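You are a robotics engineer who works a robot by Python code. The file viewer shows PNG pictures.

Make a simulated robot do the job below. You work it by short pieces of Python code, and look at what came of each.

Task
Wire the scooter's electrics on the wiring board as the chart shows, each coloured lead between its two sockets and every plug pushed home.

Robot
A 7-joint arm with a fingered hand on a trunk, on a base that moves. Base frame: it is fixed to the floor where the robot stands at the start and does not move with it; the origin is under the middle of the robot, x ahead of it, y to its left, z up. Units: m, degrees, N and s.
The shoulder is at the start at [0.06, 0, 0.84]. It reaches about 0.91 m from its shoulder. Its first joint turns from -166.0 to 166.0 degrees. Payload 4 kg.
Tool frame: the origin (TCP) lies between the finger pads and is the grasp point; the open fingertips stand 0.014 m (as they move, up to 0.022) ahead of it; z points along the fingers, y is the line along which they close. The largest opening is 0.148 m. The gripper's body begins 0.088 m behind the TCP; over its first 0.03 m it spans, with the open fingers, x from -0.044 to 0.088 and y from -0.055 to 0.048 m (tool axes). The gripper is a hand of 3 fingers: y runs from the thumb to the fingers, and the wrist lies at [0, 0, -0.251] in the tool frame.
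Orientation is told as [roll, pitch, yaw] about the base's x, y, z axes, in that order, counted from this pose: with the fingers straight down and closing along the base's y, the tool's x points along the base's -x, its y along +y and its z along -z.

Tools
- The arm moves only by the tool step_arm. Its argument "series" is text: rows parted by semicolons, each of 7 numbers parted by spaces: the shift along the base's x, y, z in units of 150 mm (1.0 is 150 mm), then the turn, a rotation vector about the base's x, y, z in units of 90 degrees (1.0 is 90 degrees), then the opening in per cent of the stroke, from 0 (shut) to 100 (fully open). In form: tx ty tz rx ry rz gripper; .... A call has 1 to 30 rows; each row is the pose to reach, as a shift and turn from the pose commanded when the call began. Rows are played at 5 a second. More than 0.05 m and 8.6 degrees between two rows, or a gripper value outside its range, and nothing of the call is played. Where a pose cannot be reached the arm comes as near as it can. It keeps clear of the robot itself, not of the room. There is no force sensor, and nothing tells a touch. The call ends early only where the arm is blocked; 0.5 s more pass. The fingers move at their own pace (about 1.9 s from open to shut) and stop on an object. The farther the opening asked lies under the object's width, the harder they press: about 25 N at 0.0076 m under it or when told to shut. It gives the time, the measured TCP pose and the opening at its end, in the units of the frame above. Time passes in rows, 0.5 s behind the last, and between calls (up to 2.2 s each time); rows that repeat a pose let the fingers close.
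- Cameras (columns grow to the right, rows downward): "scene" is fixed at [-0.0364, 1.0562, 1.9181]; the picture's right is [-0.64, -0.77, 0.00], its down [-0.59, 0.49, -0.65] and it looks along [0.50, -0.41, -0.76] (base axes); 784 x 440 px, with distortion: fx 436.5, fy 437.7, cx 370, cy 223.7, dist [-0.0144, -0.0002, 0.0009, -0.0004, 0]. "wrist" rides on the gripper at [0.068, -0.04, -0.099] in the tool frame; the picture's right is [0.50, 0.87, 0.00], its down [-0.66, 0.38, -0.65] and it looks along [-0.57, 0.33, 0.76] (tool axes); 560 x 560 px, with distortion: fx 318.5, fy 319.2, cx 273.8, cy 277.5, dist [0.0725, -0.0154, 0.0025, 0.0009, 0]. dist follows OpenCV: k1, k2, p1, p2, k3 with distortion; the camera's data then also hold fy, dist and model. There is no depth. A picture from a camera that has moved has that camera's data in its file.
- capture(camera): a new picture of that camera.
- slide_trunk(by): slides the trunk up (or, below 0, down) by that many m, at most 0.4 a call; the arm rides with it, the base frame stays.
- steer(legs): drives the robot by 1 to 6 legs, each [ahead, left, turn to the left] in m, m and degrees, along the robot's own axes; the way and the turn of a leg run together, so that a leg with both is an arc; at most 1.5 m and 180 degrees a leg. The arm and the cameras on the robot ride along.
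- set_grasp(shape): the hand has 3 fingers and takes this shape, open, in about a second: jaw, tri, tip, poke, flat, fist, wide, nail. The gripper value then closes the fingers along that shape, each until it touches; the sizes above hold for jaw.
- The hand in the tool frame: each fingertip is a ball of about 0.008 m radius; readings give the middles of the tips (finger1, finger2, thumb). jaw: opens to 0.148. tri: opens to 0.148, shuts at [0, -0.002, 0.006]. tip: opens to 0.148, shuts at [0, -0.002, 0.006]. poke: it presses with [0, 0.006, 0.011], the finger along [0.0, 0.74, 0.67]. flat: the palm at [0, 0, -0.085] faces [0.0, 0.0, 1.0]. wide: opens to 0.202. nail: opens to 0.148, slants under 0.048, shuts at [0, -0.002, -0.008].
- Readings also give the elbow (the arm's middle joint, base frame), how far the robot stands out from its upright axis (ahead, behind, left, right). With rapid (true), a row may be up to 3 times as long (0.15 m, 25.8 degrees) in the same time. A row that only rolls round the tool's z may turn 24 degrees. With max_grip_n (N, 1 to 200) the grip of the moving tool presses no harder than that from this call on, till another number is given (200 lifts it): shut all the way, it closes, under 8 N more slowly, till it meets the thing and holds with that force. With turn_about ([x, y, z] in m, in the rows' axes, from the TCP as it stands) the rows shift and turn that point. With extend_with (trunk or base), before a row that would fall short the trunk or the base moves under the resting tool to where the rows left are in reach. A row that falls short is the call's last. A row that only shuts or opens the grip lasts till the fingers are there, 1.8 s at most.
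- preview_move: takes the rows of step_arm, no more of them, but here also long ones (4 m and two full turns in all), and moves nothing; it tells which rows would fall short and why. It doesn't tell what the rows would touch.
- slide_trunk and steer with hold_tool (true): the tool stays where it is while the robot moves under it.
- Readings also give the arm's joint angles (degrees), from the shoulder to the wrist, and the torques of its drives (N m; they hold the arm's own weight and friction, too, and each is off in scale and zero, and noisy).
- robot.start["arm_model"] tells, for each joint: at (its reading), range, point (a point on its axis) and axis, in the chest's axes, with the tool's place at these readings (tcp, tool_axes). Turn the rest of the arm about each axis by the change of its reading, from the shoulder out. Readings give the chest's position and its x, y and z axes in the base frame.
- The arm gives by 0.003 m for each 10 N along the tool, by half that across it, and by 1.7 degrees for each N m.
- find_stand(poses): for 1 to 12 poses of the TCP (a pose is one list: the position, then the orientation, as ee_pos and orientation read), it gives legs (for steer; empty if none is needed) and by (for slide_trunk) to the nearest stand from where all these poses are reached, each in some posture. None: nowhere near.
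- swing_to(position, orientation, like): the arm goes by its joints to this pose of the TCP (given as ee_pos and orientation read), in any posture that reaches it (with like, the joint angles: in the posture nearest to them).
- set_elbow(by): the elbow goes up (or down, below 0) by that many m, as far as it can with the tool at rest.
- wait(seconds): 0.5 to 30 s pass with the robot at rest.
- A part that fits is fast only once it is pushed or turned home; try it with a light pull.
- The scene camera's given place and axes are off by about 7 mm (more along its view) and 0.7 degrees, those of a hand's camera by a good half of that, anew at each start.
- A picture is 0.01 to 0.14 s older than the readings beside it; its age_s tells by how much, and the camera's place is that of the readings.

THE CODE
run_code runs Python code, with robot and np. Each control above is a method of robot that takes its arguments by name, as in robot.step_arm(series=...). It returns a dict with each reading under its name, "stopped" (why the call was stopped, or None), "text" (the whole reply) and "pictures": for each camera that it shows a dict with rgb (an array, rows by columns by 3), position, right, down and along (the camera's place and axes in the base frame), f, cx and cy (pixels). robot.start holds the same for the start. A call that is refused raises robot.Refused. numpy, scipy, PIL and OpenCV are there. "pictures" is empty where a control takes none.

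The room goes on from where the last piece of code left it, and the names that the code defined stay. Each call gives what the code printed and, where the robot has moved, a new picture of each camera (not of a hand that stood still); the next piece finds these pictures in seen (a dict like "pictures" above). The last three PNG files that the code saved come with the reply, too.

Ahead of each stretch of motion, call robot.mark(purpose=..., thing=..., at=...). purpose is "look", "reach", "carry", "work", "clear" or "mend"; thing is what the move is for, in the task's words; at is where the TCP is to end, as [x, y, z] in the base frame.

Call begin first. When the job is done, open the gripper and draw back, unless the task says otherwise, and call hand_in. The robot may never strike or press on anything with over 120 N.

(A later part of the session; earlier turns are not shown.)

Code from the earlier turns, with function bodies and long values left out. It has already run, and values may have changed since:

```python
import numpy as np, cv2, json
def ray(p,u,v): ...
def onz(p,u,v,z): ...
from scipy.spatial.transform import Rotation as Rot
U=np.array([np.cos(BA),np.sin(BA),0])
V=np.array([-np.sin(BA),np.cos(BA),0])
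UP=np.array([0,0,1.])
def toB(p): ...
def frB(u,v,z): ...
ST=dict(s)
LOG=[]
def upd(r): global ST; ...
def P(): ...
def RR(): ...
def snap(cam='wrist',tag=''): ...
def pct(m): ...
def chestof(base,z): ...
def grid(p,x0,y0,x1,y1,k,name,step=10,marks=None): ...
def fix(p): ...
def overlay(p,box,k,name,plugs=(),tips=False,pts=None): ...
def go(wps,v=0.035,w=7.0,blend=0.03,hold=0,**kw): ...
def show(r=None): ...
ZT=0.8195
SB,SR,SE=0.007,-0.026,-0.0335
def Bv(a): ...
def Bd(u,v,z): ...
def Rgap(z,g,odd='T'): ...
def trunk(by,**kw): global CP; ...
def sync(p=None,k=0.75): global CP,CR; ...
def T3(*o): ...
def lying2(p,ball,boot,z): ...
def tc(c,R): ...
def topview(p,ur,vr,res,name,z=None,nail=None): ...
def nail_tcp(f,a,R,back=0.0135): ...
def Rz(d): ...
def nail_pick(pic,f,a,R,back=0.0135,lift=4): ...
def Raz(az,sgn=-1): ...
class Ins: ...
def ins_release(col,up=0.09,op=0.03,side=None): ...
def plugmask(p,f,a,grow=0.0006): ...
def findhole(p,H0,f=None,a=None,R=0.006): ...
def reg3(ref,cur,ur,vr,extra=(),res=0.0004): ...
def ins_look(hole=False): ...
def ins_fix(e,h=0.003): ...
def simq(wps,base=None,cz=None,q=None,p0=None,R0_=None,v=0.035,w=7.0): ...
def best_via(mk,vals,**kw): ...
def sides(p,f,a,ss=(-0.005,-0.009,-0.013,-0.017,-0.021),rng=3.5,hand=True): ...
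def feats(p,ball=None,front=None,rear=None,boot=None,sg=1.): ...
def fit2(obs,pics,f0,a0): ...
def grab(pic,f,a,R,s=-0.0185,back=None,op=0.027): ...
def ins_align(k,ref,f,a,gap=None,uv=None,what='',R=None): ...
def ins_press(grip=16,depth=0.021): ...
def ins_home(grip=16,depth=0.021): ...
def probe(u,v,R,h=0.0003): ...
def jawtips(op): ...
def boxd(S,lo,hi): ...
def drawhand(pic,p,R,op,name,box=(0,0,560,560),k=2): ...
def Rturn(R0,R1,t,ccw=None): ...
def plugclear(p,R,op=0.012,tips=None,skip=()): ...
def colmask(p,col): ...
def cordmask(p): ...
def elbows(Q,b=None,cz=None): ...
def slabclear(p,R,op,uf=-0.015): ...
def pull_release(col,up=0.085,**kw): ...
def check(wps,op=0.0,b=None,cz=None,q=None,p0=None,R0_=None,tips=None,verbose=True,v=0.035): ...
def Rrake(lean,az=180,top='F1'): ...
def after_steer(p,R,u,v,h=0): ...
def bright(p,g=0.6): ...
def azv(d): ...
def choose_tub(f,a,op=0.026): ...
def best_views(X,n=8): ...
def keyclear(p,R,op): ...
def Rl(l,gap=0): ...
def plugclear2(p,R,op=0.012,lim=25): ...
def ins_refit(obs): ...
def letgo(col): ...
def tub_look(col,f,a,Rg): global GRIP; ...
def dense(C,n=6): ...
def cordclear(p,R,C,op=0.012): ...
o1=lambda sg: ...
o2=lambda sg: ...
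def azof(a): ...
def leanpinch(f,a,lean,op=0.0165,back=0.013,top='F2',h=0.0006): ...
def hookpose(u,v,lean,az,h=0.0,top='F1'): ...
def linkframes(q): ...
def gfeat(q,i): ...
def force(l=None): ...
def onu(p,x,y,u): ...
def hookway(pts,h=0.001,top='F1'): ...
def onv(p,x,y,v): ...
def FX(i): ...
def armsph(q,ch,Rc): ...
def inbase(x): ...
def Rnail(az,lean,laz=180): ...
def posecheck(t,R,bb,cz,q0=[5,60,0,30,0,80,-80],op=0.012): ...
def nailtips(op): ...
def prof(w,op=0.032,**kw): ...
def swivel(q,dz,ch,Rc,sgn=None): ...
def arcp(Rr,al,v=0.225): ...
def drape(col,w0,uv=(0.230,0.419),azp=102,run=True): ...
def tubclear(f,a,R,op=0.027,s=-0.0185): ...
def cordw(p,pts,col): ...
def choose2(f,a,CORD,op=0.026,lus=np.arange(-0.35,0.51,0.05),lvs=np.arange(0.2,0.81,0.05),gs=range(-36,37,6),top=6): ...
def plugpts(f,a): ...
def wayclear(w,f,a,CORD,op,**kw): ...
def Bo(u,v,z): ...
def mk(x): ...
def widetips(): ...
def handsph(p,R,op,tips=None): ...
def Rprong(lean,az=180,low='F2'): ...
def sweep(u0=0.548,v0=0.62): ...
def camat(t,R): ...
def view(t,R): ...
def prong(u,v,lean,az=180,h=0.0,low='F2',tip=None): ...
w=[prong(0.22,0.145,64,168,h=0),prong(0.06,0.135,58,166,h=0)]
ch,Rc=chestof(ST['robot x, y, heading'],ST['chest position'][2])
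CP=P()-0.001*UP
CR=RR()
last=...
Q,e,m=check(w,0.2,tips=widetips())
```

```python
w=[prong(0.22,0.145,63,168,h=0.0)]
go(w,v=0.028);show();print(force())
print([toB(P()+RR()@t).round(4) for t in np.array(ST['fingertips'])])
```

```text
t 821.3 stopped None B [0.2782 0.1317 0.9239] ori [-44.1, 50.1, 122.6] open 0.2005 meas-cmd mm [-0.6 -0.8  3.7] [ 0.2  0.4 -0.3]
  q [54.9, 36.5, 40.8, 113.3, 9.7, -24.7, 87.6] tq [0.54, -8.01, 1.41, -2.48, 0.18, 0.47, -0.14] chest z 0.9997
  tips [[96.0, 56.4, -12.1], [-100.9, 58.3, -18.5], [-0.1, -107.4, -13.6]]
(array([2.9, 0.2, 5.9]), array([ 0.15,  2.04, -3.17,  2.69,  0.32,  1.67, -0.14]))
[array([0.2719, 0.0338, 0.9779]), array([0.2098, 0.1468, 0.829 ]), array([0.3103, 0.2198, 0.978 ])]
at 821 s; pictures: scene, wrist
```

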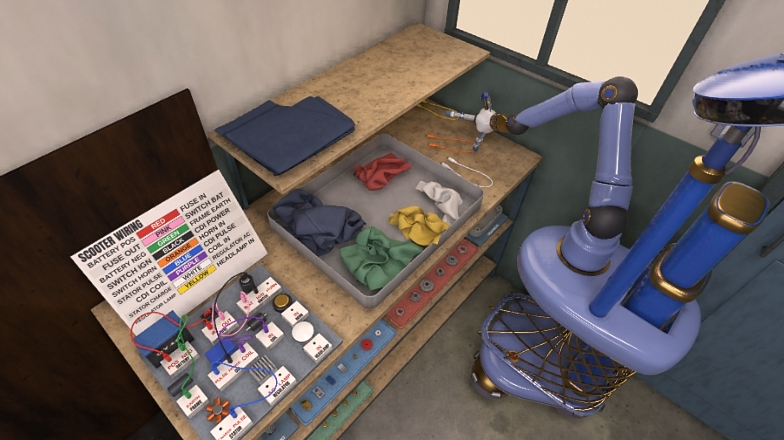

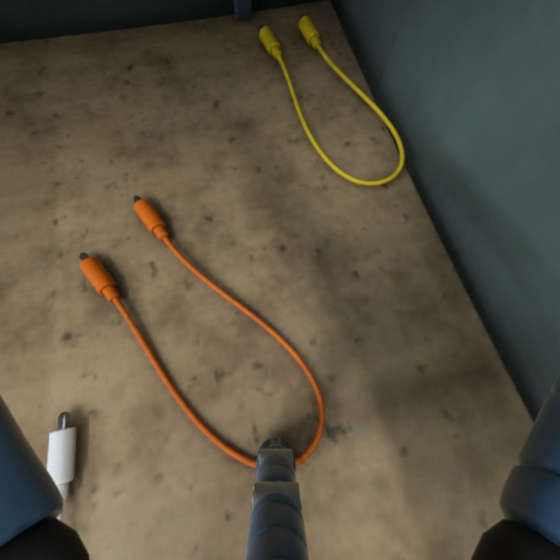

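```python
p223=fix(snap())
for nm,px,z in [('p1',(98,275),.006),('p2',(150,217),.006),('apex',(275,467),.0015),('white',(62,455),.006)]: print(nm,toB(onz(p223,*px,ZT+z)).round(4))
w=[prong(0.07,0.135,59,166,h=0.001)]
check(w,0.2,tips=widetips())
go(w,v=0.028);show();print(force())
print([toB(P()+RR()@t).round(4) for t in np.array(ST['fingertips'])])
```

```text
p1 [0.342  0.2429 0.8255]
p2 [0.3819 0.205  0.8255]
apex [0.2028 0.1482 0.821 ]
white [0.236  0.2616 0.8255]
rows 7 ik err 0.0002 q end [ 82.  25.  54. 136.  -5. -27. 100.] travel 105 max|q| [ 82.  37.  54. 136.  10.  27. 100.] min q4 113.0 
  clear mm {'bench': (0, 0, 1), 'wallR': (34, 6, 0)}
t 823.4 stopped None B [0.1332 0.1184 0.9188] ori [-39.7, 47.9, 124.1] open 0.2005 meas-cmd mm [-1.2 -0.7  2. ] [ 0.   0.1 -0.1]
  q [83.2, 24.2, 55.7, 137.3, -5.8, -27.2, 100.1] tq [0.03, -5.63, 2.88, -4.39, -0.03, -0.65, -0.01] chest z 0.9996
  tips [[96.0, 56.4, -12.1], [-103.0, 60.5, -21.1], [-0.1, -107.4, -13.6]]
(array([-3.4,  0.8,  4.5]), array([-0.36,  0.81, -0.48,  0.13,  0.05,  0.64, -0.01]))
[array([0.1271, 0.0201, 0.9721]), array([0.0557, 0.1369, 0.8274]), array([0.1714, 0.2048, 0.9717])]
at 823 s; pictures: scene, wrist
```

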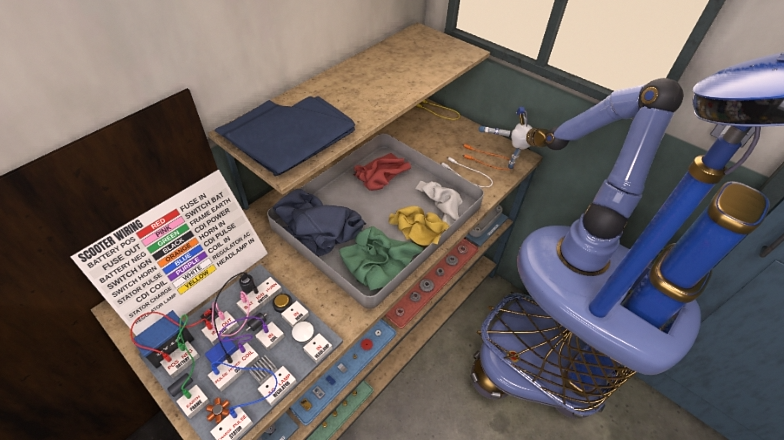

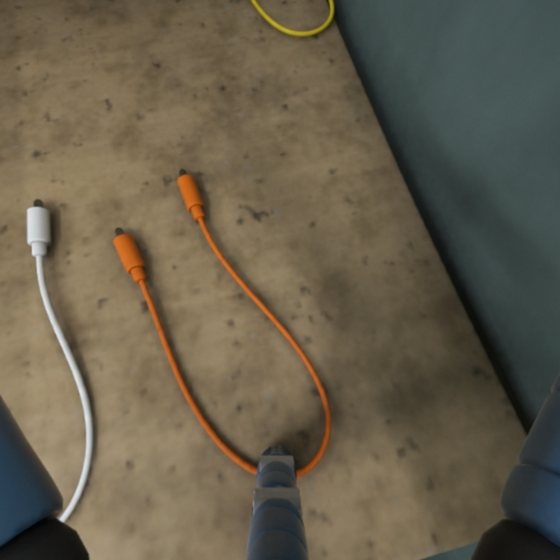

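```python
p224=fix(snap());grid(bright(p224,0.8),100,155,220,295,7,'a.png')
fA,aA=lying2(p224,(118.5,230.5),(139.5,280),ZT+0.006);fB,aB=lying2(p224,(182,171.5),(199.5,218),ZT+0.006)
for f,a in((fA,aA),(fB,aB)): print(toB(f).round(4),np.degrees(np.arctan2(a@V,a@U)))
nl=[]
for f,a in((fA,aA),(fB,aB)):
    R=Raz(np.degrees(np.arctan2(a@V,a@U)),+1);nl.append((nail_tcp(f,a,R),R,0.032))
topview(p224,(0.03,0.35),(0.05,0.32),0.0004,'b.png',nail=nl)
```

```text
length 0.0412 (0.0405)
length 0.0422 (0.0405)
[0.2133 0.2079 0.8255] 13.65359777380467
[0.2509 0.158  0.8255] 7.866124512366751
at 823 s; pictures: a.png, b.png
```

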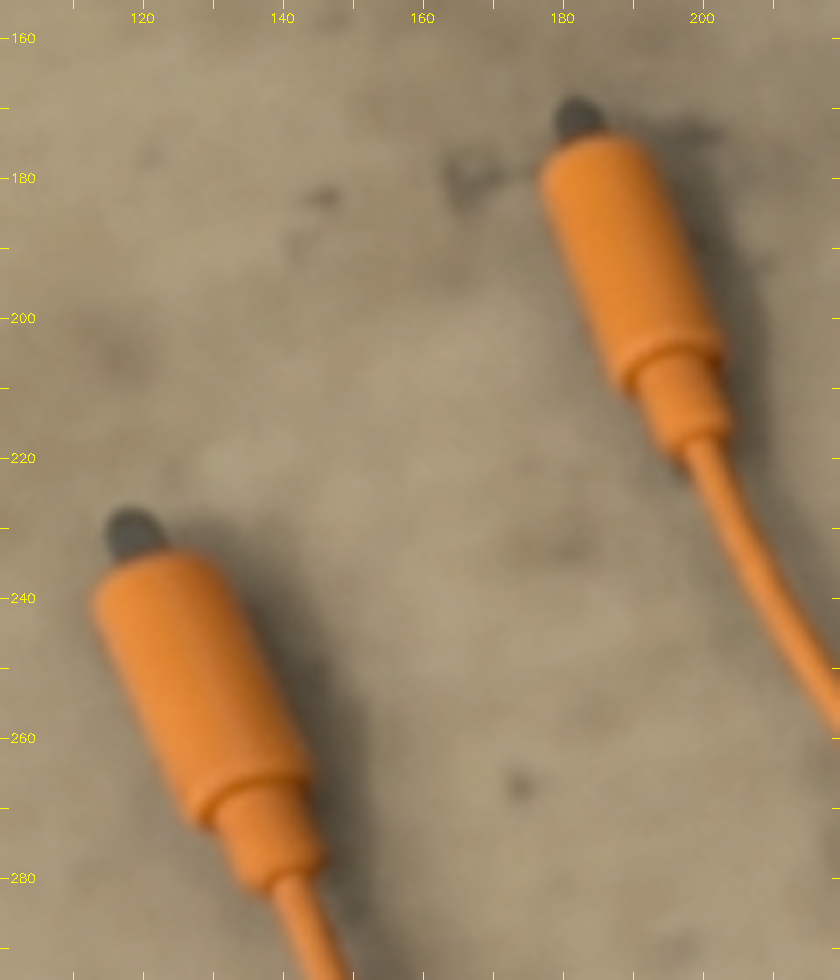

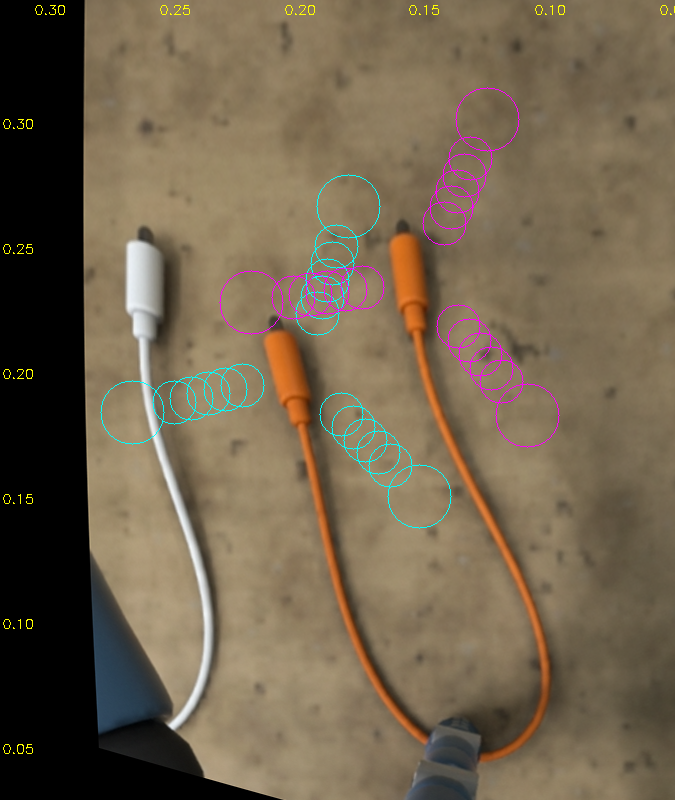

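```python
f,a=fA,aA;azp=np.degrees(np.arctan2(a@V,a@U));Rn=Raz(azp,+1);c=nail_tcp(f,a,Rn)
p0=CP+0.058*UP
w=[(frB(0.16,0.17,0.94),Rturn(CR,Rn,(0.6,0.6)),pct(0.032)),(c+0.055*UP-0.003*U,Rn,None),(c+0.03*UP,Rn,None)]
print(np.degrees(Rot.from_matrix(Rn@CR.T).magnitude()))
Q,e,m=check(w,0.032,tips=nailtips(0.032),cz=1.058,p0=p0);print(Q[::2].round(0))
```

```text
80.62940934746923
rows 15 ik err 0.0001 q end [ 29.  49.  23.  79. -21.  56.  75.] travel 320 max|q| [ 83.  49.  56. 137.  21.  57. 100.] min q4 79.0 
  clear mm {'shelf': (43, 13, 3), 'bench': (27, 14, 0)}
[[ 83.  24.  56. 137.  -6. -27. 100.]
 [ 79.  23.  53. 134.  -5. -20.  97.]
 [ 68.  20.  45. 127.  -2.  -5.  90.]
 [ 51.  19.  30. 120.  -4.   9.  88.]
 [ 39.  22.  22. 112. -12.  23.  90.]
 [ 36.  30.  22. 101. -15.  36.  85.]
 [ 32.  40.  23.  89. -18.  49.  79.]
 [ 29.  48.  23.  79. -20.  57.  75.]]
at 823 s; pictures: none, as the robot has not moved
```

```python
robot.mark(purpose='reach',thing='orange lead plug',at=list(map(float,c)))
trunk(1.058-ST['chest position'][2]);upd(robot.set_grasp(shape='nail'));GRIP=100.
go(w,v=0.03,hold=1);show()
p225=fix(snap());overlay(bright(p225,0.8),(200,170,360,350),6,'a.png',plugs=[(f,a)],tips=True)
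```

```text
t 829.0 stopped None B [0.2013 0.1987 0.851 ] ori [0.0, -0.5, -160.0] open 0.0319 meas-cmd mm [ 0.1 -1.1  1.2] [-0.2  0.5 -0.1]
  q [31.0, 49.3, 26.4, 80.3, -24.1, 56.4, 77.5] tq [0.53, -13.07, 3.27, -5.57, 0.04, -0.05, 0.02] chest z 1.0595
  tips [[20.9, 12.2, -8.1], [-21.6, 12.0, -7.6], [-0.2, -24.3, -7.8]]
at 829 s; pictures: scene, wrist, a.png
```

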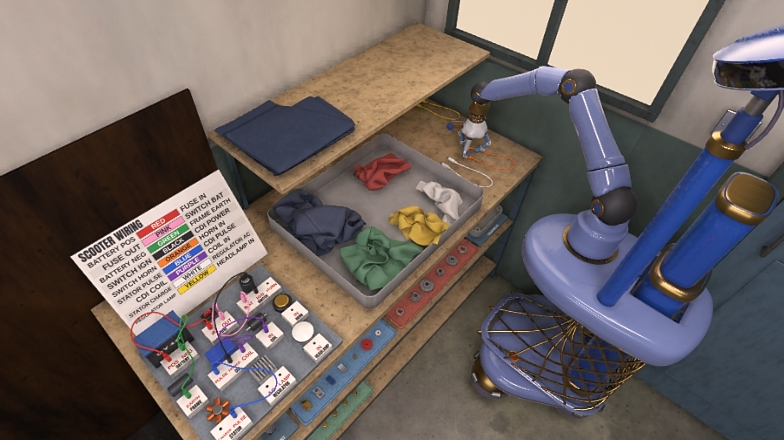

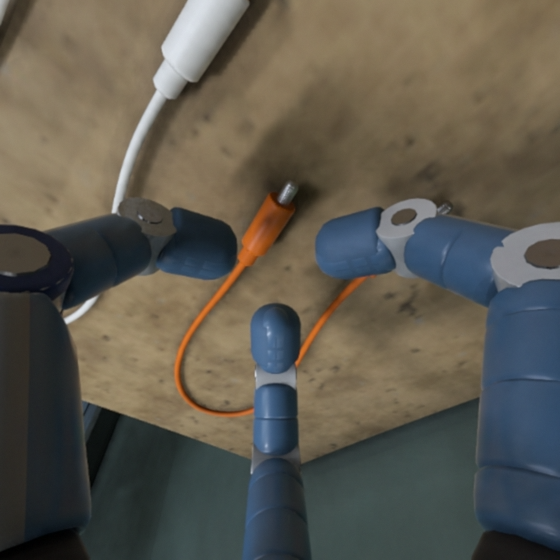

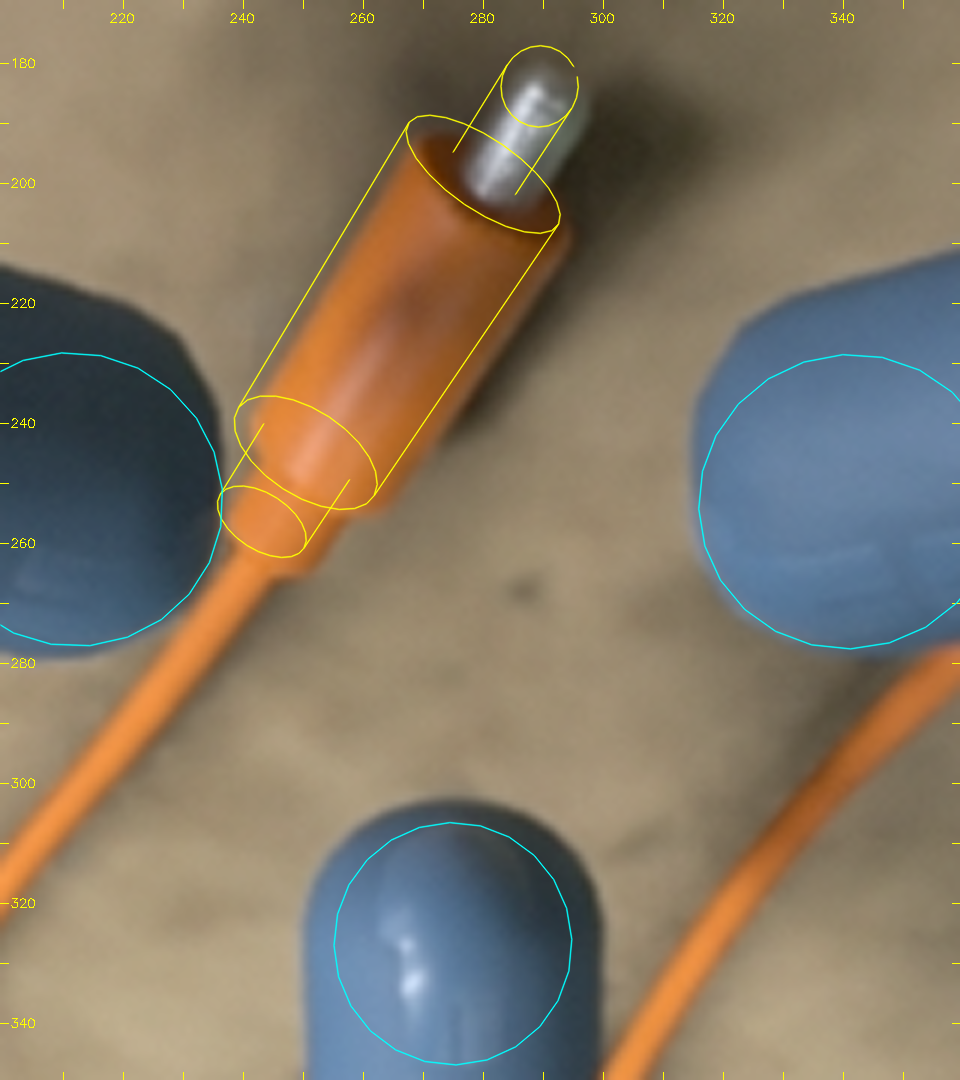

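```python
f,a=lying2(p225,(291,187),(245.5,260),ZT+0.006);azp=np.degrees(np.arctan2(a@V,a@U));print(toB(f).round(4),azp)
Rn=Raz(azp,+1)
nail_pick(p225,f,a,Rn)
p226=fix(snap());overlay(bright(p226,0.8),(200,170,360,350),6,'a.png',tips=True)
```

```text
length 0.0411 (0.0405)
[0.2126 0.2063 0.8255] 14.594596705828922
down [0.1973 0.1994 0.8195] want [0.2008 0.1981 0.8198]
t 831.4 stopped None B [0.1972 0.1992 0.8196] ori [0.2, 0.5, -159.0] open 0.0155 meas-cmd mm [-3.4 -0.2  0.9] [-0.2 -0.1 -0. ]
  q [30.8, 51.3, 25.2, 82.4, -25.1, 51.5, 77.2] tq [0.02, -12.22, 3.46, -5.33, 0.08, -0.26, 0.0] chest z 1.0595
  tips [[14.4, 7.9, -8.3], [-12.2, 7.7, -7.6], [-0.3, -17.7, -8.2]]
t 832.7 stopped None B [0.1991 0.2    0.8509] ori [0.2, 0.5, -159.0] open 0.0141 meas-cmd mm [-1.6  0.9  0.2] [-0.2 -0.1 -0. ]
  q [31.0, 48.5, 25.9, 81.5, -23.5, 54.9, 76.2] tq [0.48, -12.42, 3.5, -6.2, 0.09, 0.1, -0.04] chest z 1.0595
  tips [[10.6, 6.1, -9.5], [-10.7, 6.4, -8.3], [0.0, -16.7, -8.3]]
at 833 s; pictures: scene, wrist, a.png
```

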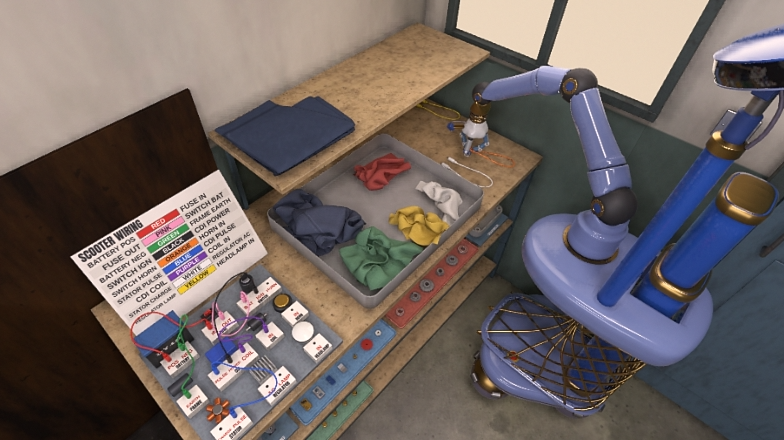

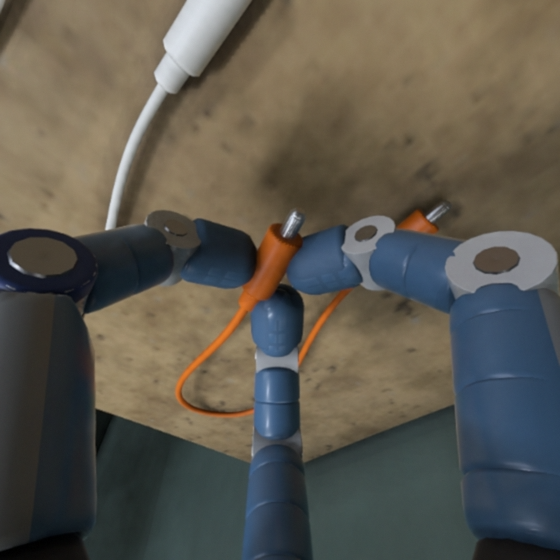

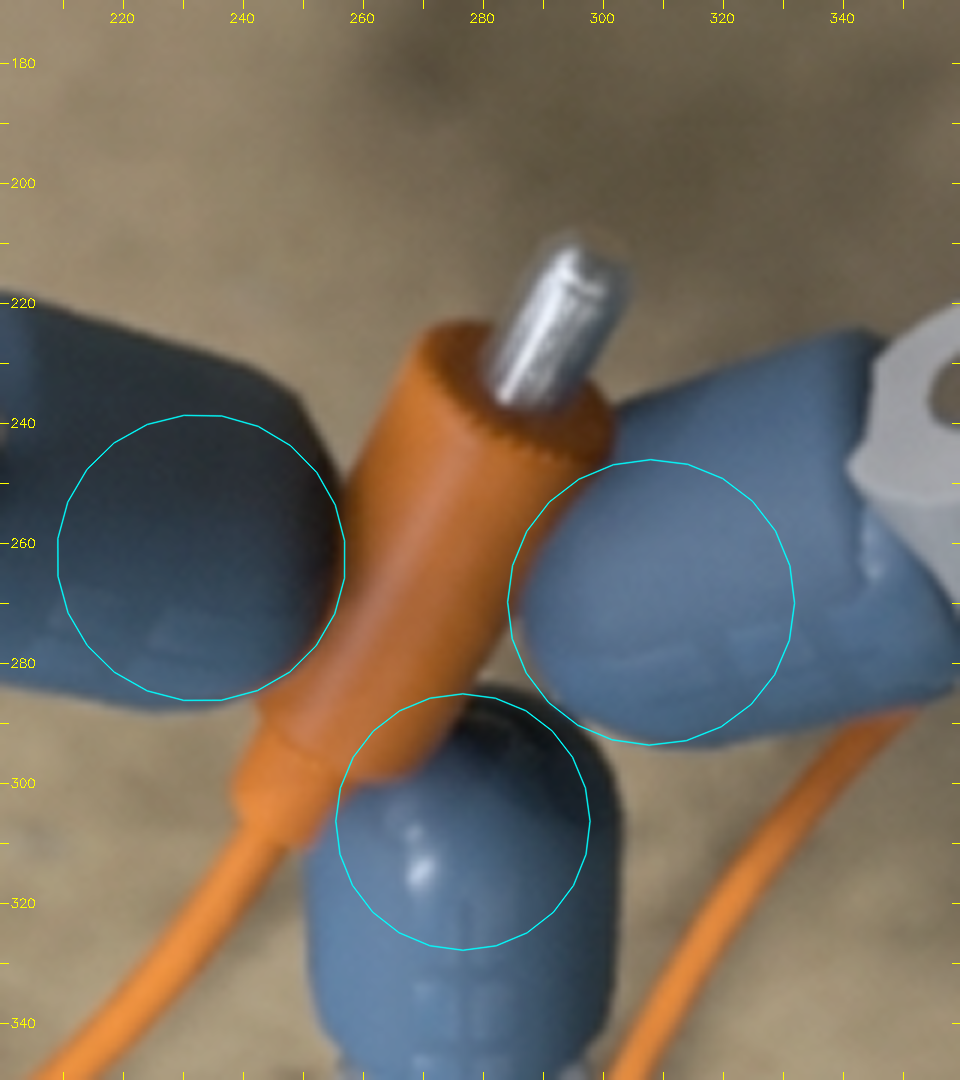

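```python
sync(p226)
w0=[(frB(0.205,0.235,0.895),Rnail(35,3),None),(frB(0.218,0.315,0.922),Rnail(72,6),None,-8)]
drape('orange',w0)
p227=fix(snap());overlay(bright(p227,0.8),(200,170,360,350),6,'a.png',tips=True)
```

```text
rows 16 ik err 0.0002 q end [ 18.  51.  45.  79. -40.  61.  21.] travel 138 max|q| [32. 51. 45. 84. 40. 62. 76.] min q4 79.0 
  clear mm {'shelf': (29, 14, 3), 'tubR': (27, 15, 1), 'bench': (33, 0, 1)}
t 836.4 stopped None B [0.2292 0.4185 0.8914] ori [4.9, -0.9, -71.4] open 0.0137 meas-cmd mm [-0.8 -0.6 -2.1] [0.1 0.  0.2]
  q [19.1, 50.4, 45.8, 80.9, -40.7, 60.4, 21.9] tq [0.58, -12.34, 5.82, -5.33, 0.03, -0.17, 0.0] chest z 1.0593
  tips [[10.7, 6.2, -8.5], [-11.1, 6.9, -7.9], [0.0, -16.7, -8.3]]
at 836 s; pictures: scene, wrist, a.png
```

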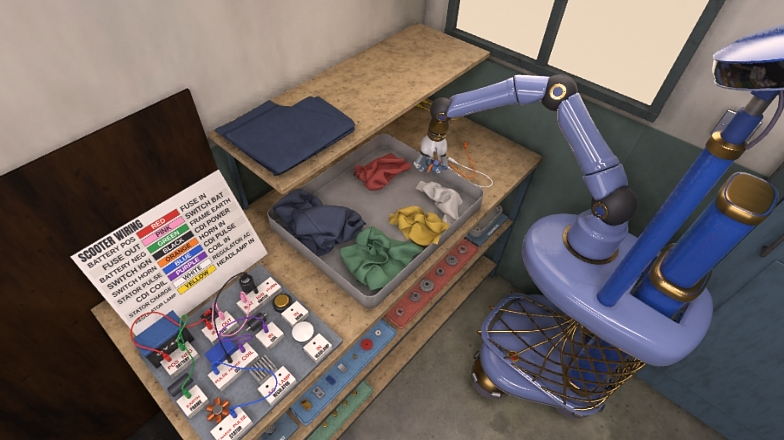

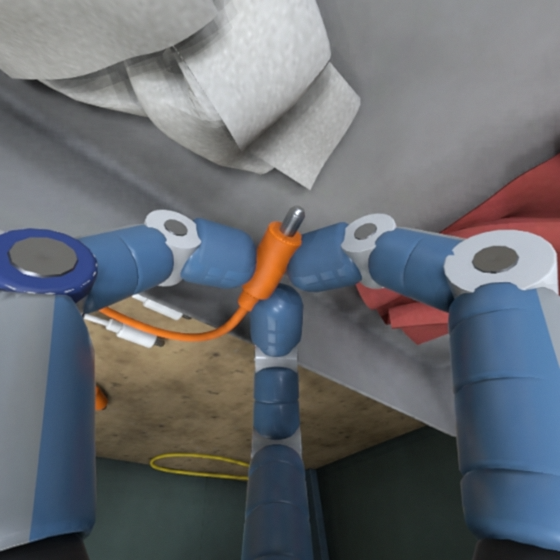

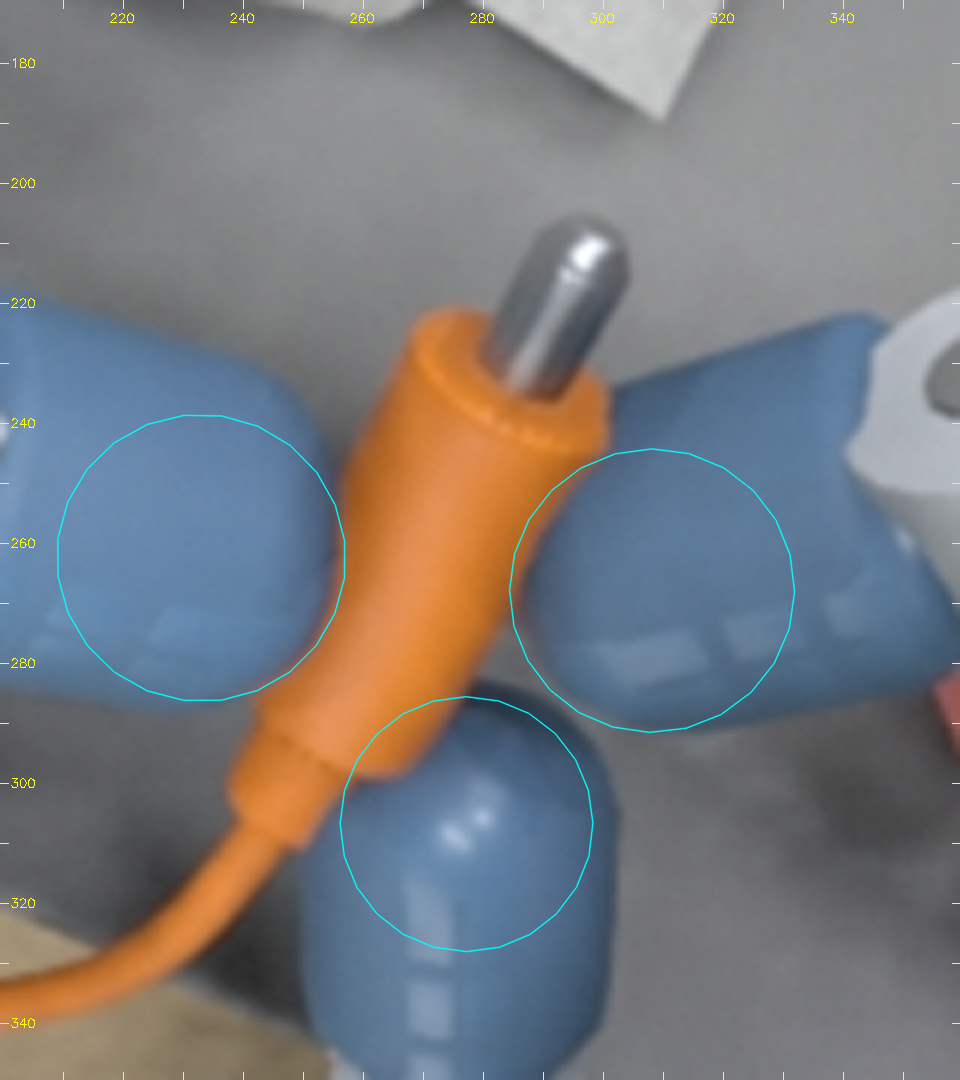

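```python
p228,s228=letgo('orange')
```

```text
t 839.6 stopped None B [0.2111 0.4285 0.9443] ori [4.9, -0.9, -71.5] open 0.0389 meas-cmd mm [-2.   0.3 -0.7] [0.1 0.  0.1]
  q [20.2, 44.0, 48.2, 82.7, -36.7, 64.2, 21.6] tq [0.02, -11.24, 5.24, -6.02, 0.06, 0.03, -0.03] chest z 1.0593
  tips [[23.0, 13.5, -8.4], [-24.3, 14.0, -7.4], [0.3, -28.5, -8.0]]
at 840 s; pictures: scene, wrist, b.png, a.png
```

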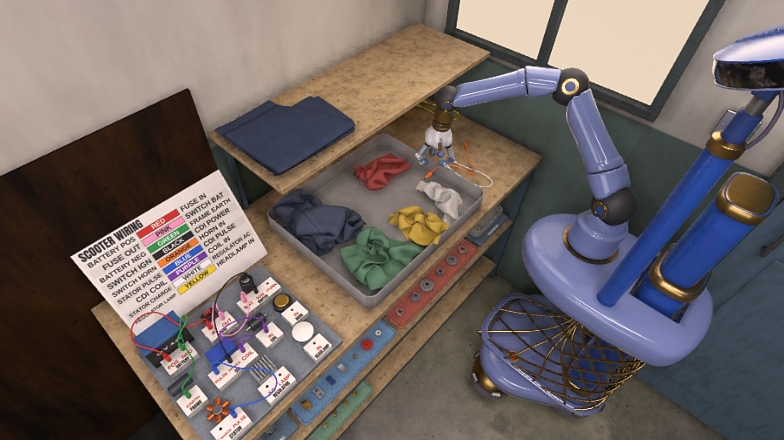

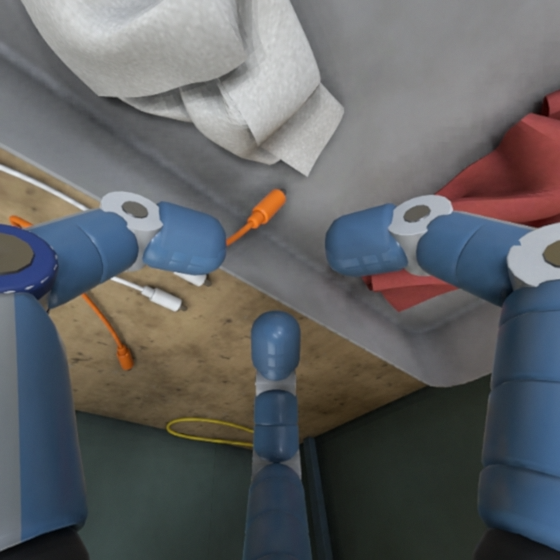

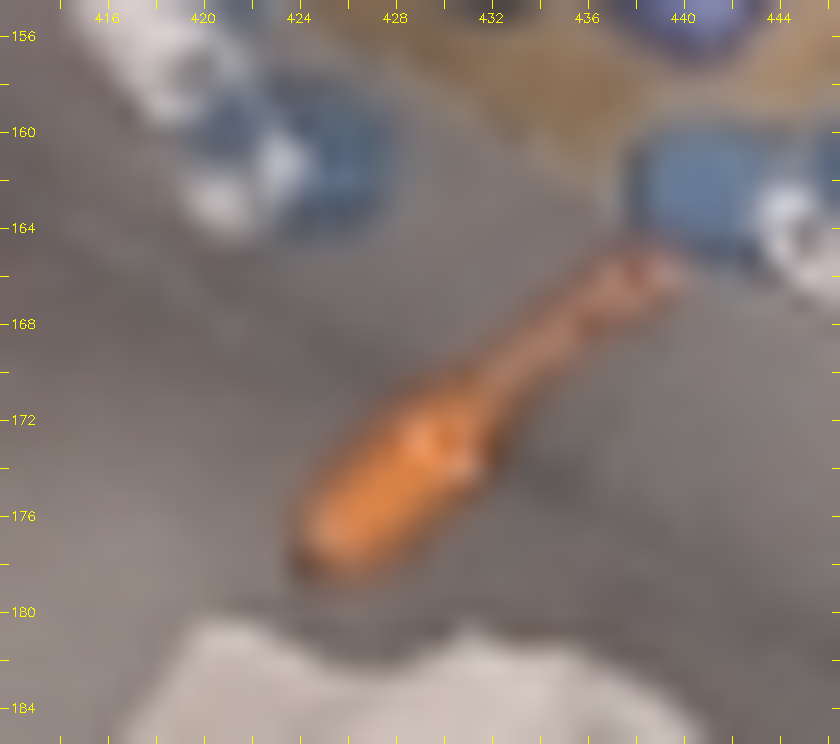

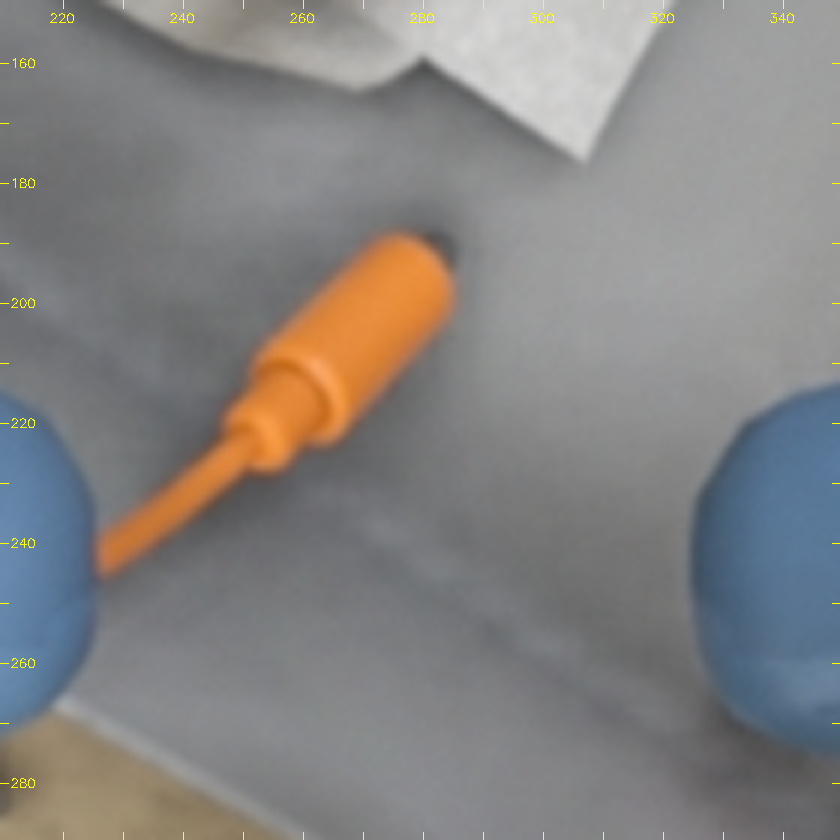

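```python
print(SB,SR,SE)
grid(bright(p228,0.8),238,180,298,240,15,'a.png',step=5)
```

```text
0.007 -0.026 -0.0335
at 840 s; pictures: a.png
```

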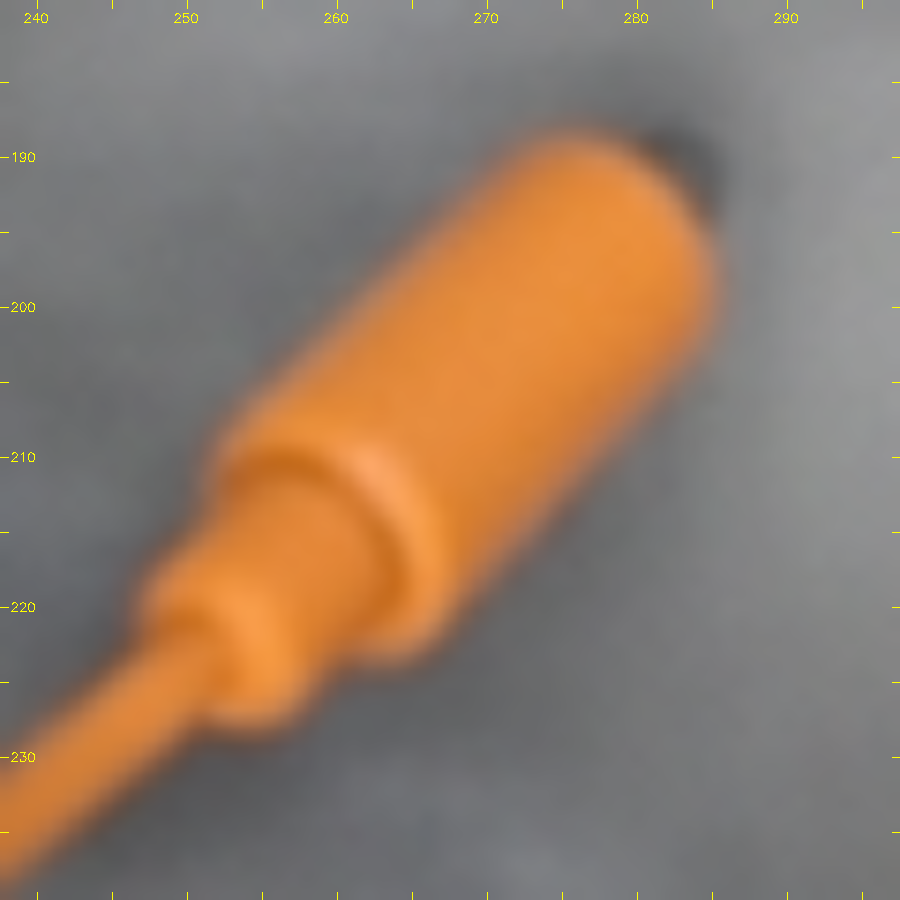

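```python
ob228=feats(p228,ball=(282,191.7),front=(277.5,196.3),rear=(259.3,215.5),boot=(252.3,222.3))+feats(s228,front=(425.6,176.9),rear=(429.3,173.3),boot=(430.6,172.2),sg=0.7)
f,a=fit2(ob228,[p228],frB(0.225,0.425,0.83),Bd(0,0.5,-0.85))
print('ball z',toB(f+0.007*a))
overlay(bright(p228,0.8),(220,170,310,260),9,'a.png',plugs=[(f,a)])
Rg=choose_tub(f,a)
```

```text
widths [17.5 17.9 18.3 18.5 18.5]
res [ 0.2 -0.   0.1  0.1 -0.4  0.1  0.7 -0.6 -0.2  0.3  0.8 -1.1  0.8 -1.4 -0.3  0.1 -0.7  0.1 -0.8  0.1 -0.3 -0. ] sd mm [1.3 1.  2.5] deg [1.4 1.5]
front [0.242  0.4079 0.8307] axis [ 0.3692  0.3953 -0.8411] grasp pt [0.235  0.4004 0.8467]
ball z [0.2446 0.4107 0.8248]
lu,lv,gap,rim,shelf,cord,theta [  0.5   0.3  -3.    3.1 129.8   9.1  38.4]
at 840 s; pictures: a.png
```

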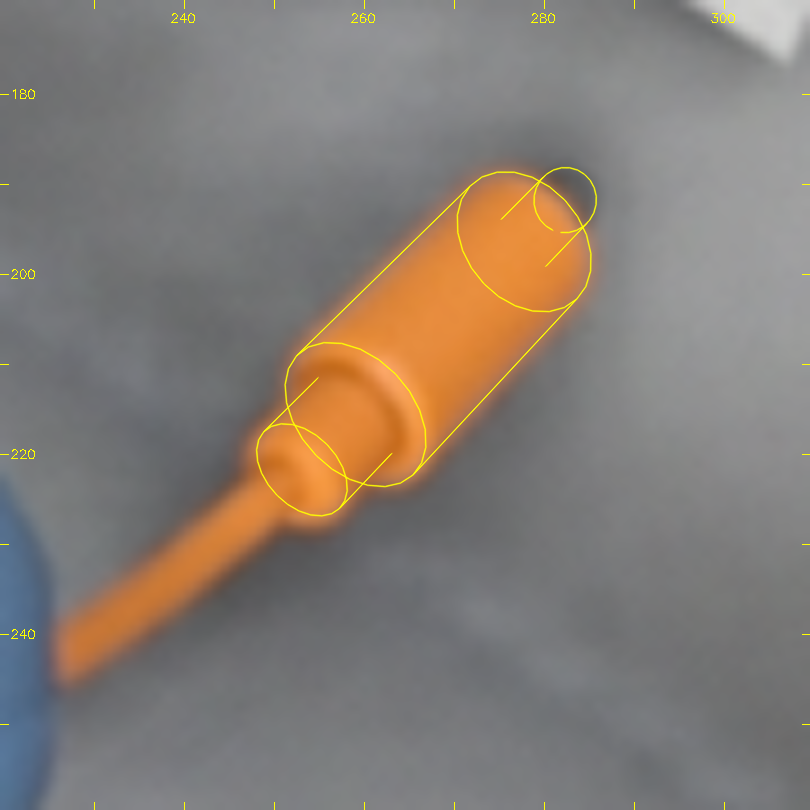

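```python
def onv(p,u,v_,vv):
    o,d=ray(p,u,v_);ob=toB(o);db=Bv(d);return o+d*(vv-ob[1])/db[1]
for vv in (0.385,0.38,0.376,0.372): print(vv,toB(onv(p228,226,242,vv)).round(4),toB(onv(s228,438,166,vv)).round(4))
print(T3((p228,226,242),(s228,435,168.5)),T3((p228,226,242),(s228,438,166)))
print(toB(f-0.0335*a))
```

```text
0.385 [0.2166 0.385  0.8814] [0.2109 0.385  0.8891]
0.38 [0.2198 0.38   0.8736] [0.214  0.38   0.8839]
0.376 [0.2225 0.376  0.8674] [0.2165 0.376  0.8798]
0.372 [0.2251 0.372  0.8611] [0.219  0.372  0.8756]
(array([0.2297, 0.3685, 0.8541]), 2.0) (array([0.2076, 0.3945, 0.898 ]), 2.3)
[0.2297 0.3947 0.8589]
at 840 s; pictures: none, as the robot has not moved
```

```python
CORD=np.array([(0.2297,0.3947,0.859),(0.218,0.383,0.878),(0.206,0.372,0.890),(0.19,0.35,0.893),(0.17,0.32,0.88)])
Rg=choose2(f,a,CORD,lus=np.arange(0.1,0.71,0.05),lvs=np.arange(0.0,0.51,0.05),gs=range(-48,13,4),top=8)
cg=tc(f-0.0185*a,Rg)
pl=cg+0.046*UP+0.014*V-0.012*U
w=[(frB(toB(CP)[0],0.428,0.938),Rturn(CR,Rg,(0.4,0.5)),pct(0.034)),(pl,Rg,None)]
check(w+[(cg,Rg,None)],0.026)
for back in (0.02*UP+0.009*V-0.004*U,0.02*UP+0.006*V-0.008*U,0.02*UP+0.004*V-0.010*U,0.02*UP+0.009*V-0.010*U):
    print(Bv(back),wayclear([(cg+back,Rg,None),(cg,Rg,None)],f,a,CORD,0.027,p0=pl,R0_=Rg))
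```

```text
[-1.94  0.55  0.35 -4.    4.    8.13  7.58 40.64] shelf 126 [-24.  40. -10. 102. -51.  24. 161.]
[-2.04  0.6   0.35 -4.    3.94  7.67  6.89 40.62] shelf 129 [-29.  41. -16. 104. -51.  20. 164.]
[-2.08  0.5   0.35 -4.    4.05  8.6   8.32 40.77] shelf 118 [-21.  41.  -5. 100. -49.  28. 157.]
[-2.14  0.55  0.3  -4.    2.58  8.35  7.27 38.34] shelf 126 [-24.  40. -11. 103. -48.  21. 157.]
[-2.18  0.5   0.3  -4.    2.6   8.82  7.99 38.41] shelf 118 [-20.  40.  -6. 101. -47.  25. 154.]
[-2.25  0.6   0.3  -4.    2.54  7.9   6.58 38.38] shelf 127 [-29.  40. -17. 105. -48.  17. 160.]
[-2.27  0.65  0.35 -4.    3.86  7.24  6.23 40.68] shelf 130 [-35.  42. -23. 106. -50.  15. 166.]
[-2.34  0.55  0.25 -4.    1.13  8.58  6.94 35.99] shelf 125 [-23.  39. -11. 104. -45.  18. 153.]
rows 20 ik err 0.0002 q end [-17.  40.  -0. 102. -60.  28. 167.] travel 335 max|q| [ 20.  44.  48. 103.  60.  64. 167.] min q4 81.0 
  clear mm {'shelf': (45, 0, 3), 'tubR': (3, 19, 0), 'bench': (11, 19, 1)}
[-0.004  0.009  0.02 ] [3.8 5.7 1.5]
[-0.008  0.006  0.02 ] [3.8 7.1 1.5]
[-0.01   0.004  0.02 ] [3.8 6.4 1.5]
[-0.01   0.009  0.02 ] [3.8 6.  1.5]
at 840 s; pictures: none, as the robot has not moved
```

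```python
for lu,lv,g in [(0.35,0.3,-4),(0.4,0.3,-4),(0.4,0.33,-4),(0.45,0.3,-4),(0.45,0.33,-4),(0.5,0.32,-4),(0.4,0.3,-7),(0.4,0.3,-1)]:
    R=Rgap(Bd(lu,-lv,-1),Rz(g)@-V);cg=tc(f-0.0185*a,R);pl=cg+0.046*UP+0.014*V-0.012*U
    w=[(frB(toB(CP)[0],0.428,0.938),Rturn(CR,R,(0.4,0.5)),pct(0.034)),(pl,R,None),(cg,R,None)]
    Q,e,m=check(w,0.026,verbose=False)
    print(lu,lv,g,tubclear(f,a,R,0.026),wayclear([(cg+0.02*UP+0.006*V-0.008*U,R,None),(cg,R,None)],f,a,CORD,0.027,p0=pl,R0_=R),Q[-1].round(0),np.abs(Q[:,6]).max().round(0))
```

```text
0.35 0.3 -4 [ 2.6 98.4  9.7 39.3] [2.4 7.4 1.7] [ -8.  42.   9.  93. -45.  39. 146.] 146.0
0.4 0.3 -4 [  2.6 109.2   9.9  38.9] [2.4 7.4 1.8] [-10.  41.   7.  96. -48.  35. 150.] 150.0
0.4 0.33 -4 [  3.5 109.3   9.8  40.4] [3.3 7.4 1.4] [-11.  42.   7.  96. -49.  37. 152.] 152.0
0.45 0.3 -4 [  2.6 119.7   9.4  38.6] [2.4 7.3 1.9] [-12.  40.   5.  99. -51.  32. 154.] 154.0
0.45 0.33 -4 [  3.5 119.7   9.3  40. ] [3.3 7.3 1.5] [-12.  41.   5.  98. -52.  33. 156.] 156.0
0.5 0.32 -4 [  3.2 129.8   8.8  39.4] [3.  7.2 1.8] [-14.  40.   2. 101. -55.  30. 160.] 160.0
0.4 0.3 -7 [  1.2 109.2   9.5  38.9] [0.9 7.  1.8] [-10.  41.   7.  96. -48.  35. 152.] 152.0
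0.4 0.3 -1 [  2.3 109.2   9.8  38.9] [2.2 6.8 1.8] [ -9.  41.   8.  96. -49.  35. 148.] 148.0
at 840 s; pictures: none, as the robot has not moved
```

```python
Rg=Rgap(Bd(0.4,-0.315,-1),Rz(-3.5)@-V)
p229=tub_look('orange',f,a,Rg)
```

```text
rows 20 ik err 0.0001 q end [-10.  42.   7.  96. -49.  36. 150.] travel 278 max|q| [ 20.  44.  48.  97.  49.  64. 150.] min q4 81.0 
  clear mm {'shelf': (45, 0, 3), 'tubR': (2, 19, 0), 'bench': (13, 19, 2)}
t 844.8 stopped None B [0.219  0.4164 0.8979] ori [14.7, 23.0, -177.1] open 0.0333 meas-cmd mm [-2.1 -0.1  0.3] [ 0.3 -0.3  0.1]
  q [-10.6, 35.0, 9.6, 98.4, -45.9, 40.0, 148.5] tq [0.29, -11.08, 0.57, -6.01, -0.25, -0.13, 0.03] chest z 1.059
  tips [[21.7, 12.7, 6.5], [-21.0, 11.6, 5.7], [0.2, -25.3, 5.9]]
at 845 s; pictures: scene, wrist, a.png
```

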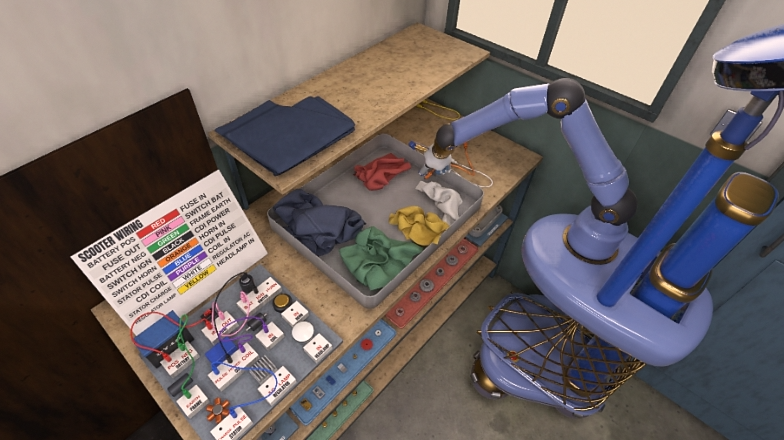

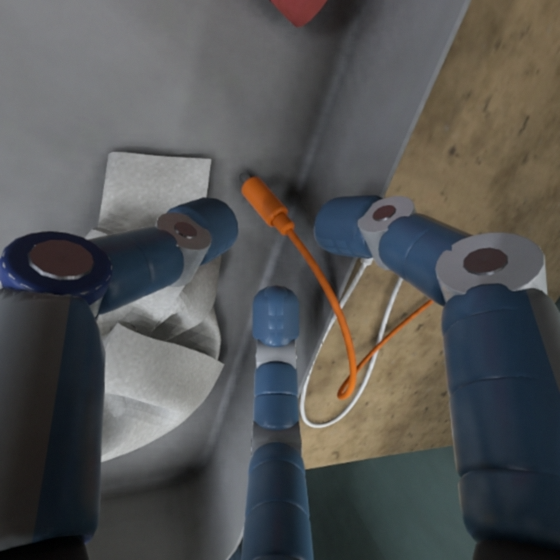

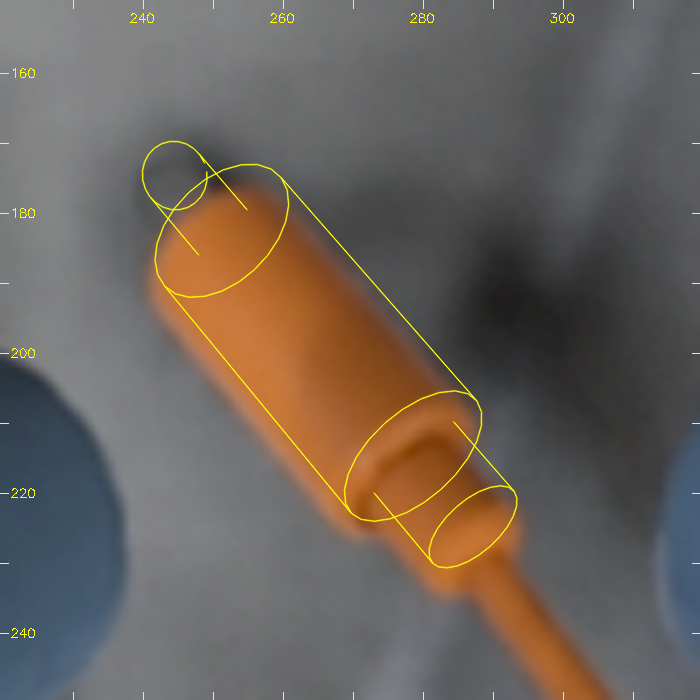

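```python
ob229=feats(p229,front=(250.4,185.3),rear=(277.6,217.2),boot=(286.8,228))
f,a=fit2(ob229+feats(p228,ball=(282,191.7),front=(277.5,196.3),rear=(259.3,215.5),boot=(252.3,222.3),sg=2.0)+feats(s228,front=(425.6,176.9),rear=(429.3,173.3),boot=(430.6,172.2),sg=1.2),[p229],f,a)
print(toB(f+0.007*a))
overlay(bright(p229,0.8),(220,150,400,400),4,'a.png',plugs=[(f,a)],pts=[frB(*c) for c in CORD])
```

```text
widths [23.8 23.8 23.8 24.  24.9]
res [-0.2 -0.1  0.2  0.5 -0.3 -0.2  0.2 -0.2  0.2 -0.  -0.   0.2  0.5 -0.1 -0.1  0.   0.5 -0.9  0.5 -1.1 -0.8  0.1 -0.5  0.  -0.2 -0.1 -0.1 -0.1] sd mm [0.3 0.7 1.1] deg [1.  1.9]
front [0.2408 0.4092 0.8336] axis [ 0.3626  0.3892 -0.8468] grasp pt [0.2339 0.4019 0.8497]
[0.2433 0.412  0.8277]
at 845 s; pictures: a.png
```

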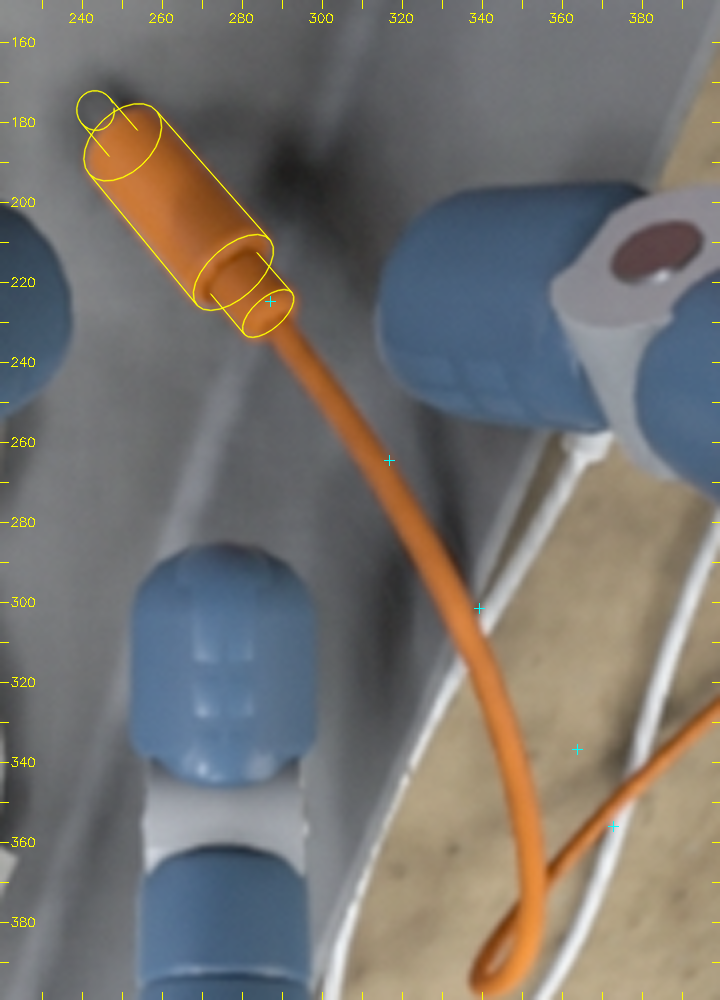

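```python
f=f-0.001*UP
cg=tc(f-0.0185*a,Rg);back=0.02*UP+0.007*V-0.007*U
print(tubclear(f,a,Rg),wayclear([(cg+back,Rg,None),(cg,Rg,None)],f,a,CORD,0.027))
p230=grab(p229,f,a,Rg,back=back,op=0.027)
p231=fix(snap());overlay(p231,(215,195,335,315),7,'a.png',tips=True)
```

```text
[  5.  109.4  10.3  39.2] [5.  7.4 1.7]
centre error (tool mm) [ 1.4 -1.2 -1.1]
t 847.3 stopped None B [0.2325 0.4046 0.8541] ori [15.3, 22.7, -176.9] open 0.0103 meas-cmd mm [-2.  -1.3 -0.3] [-0.1 -0.3  0.2]
  q [-10.0, 41.1, 8.2, 96.6, -49.7, 36.5, 151.3] tq [0.37, -11.97, 0.69, -5.74, -0.15, -0.05, 0.03] chest z 1.0593
  tips [[12.3, 6.6, 6.1], [-12.9, 7.1, 5.8], [-0.8, -11.8, 6.1]]
at 847 s; pictures: scene, wrist, b.png, a.png
```

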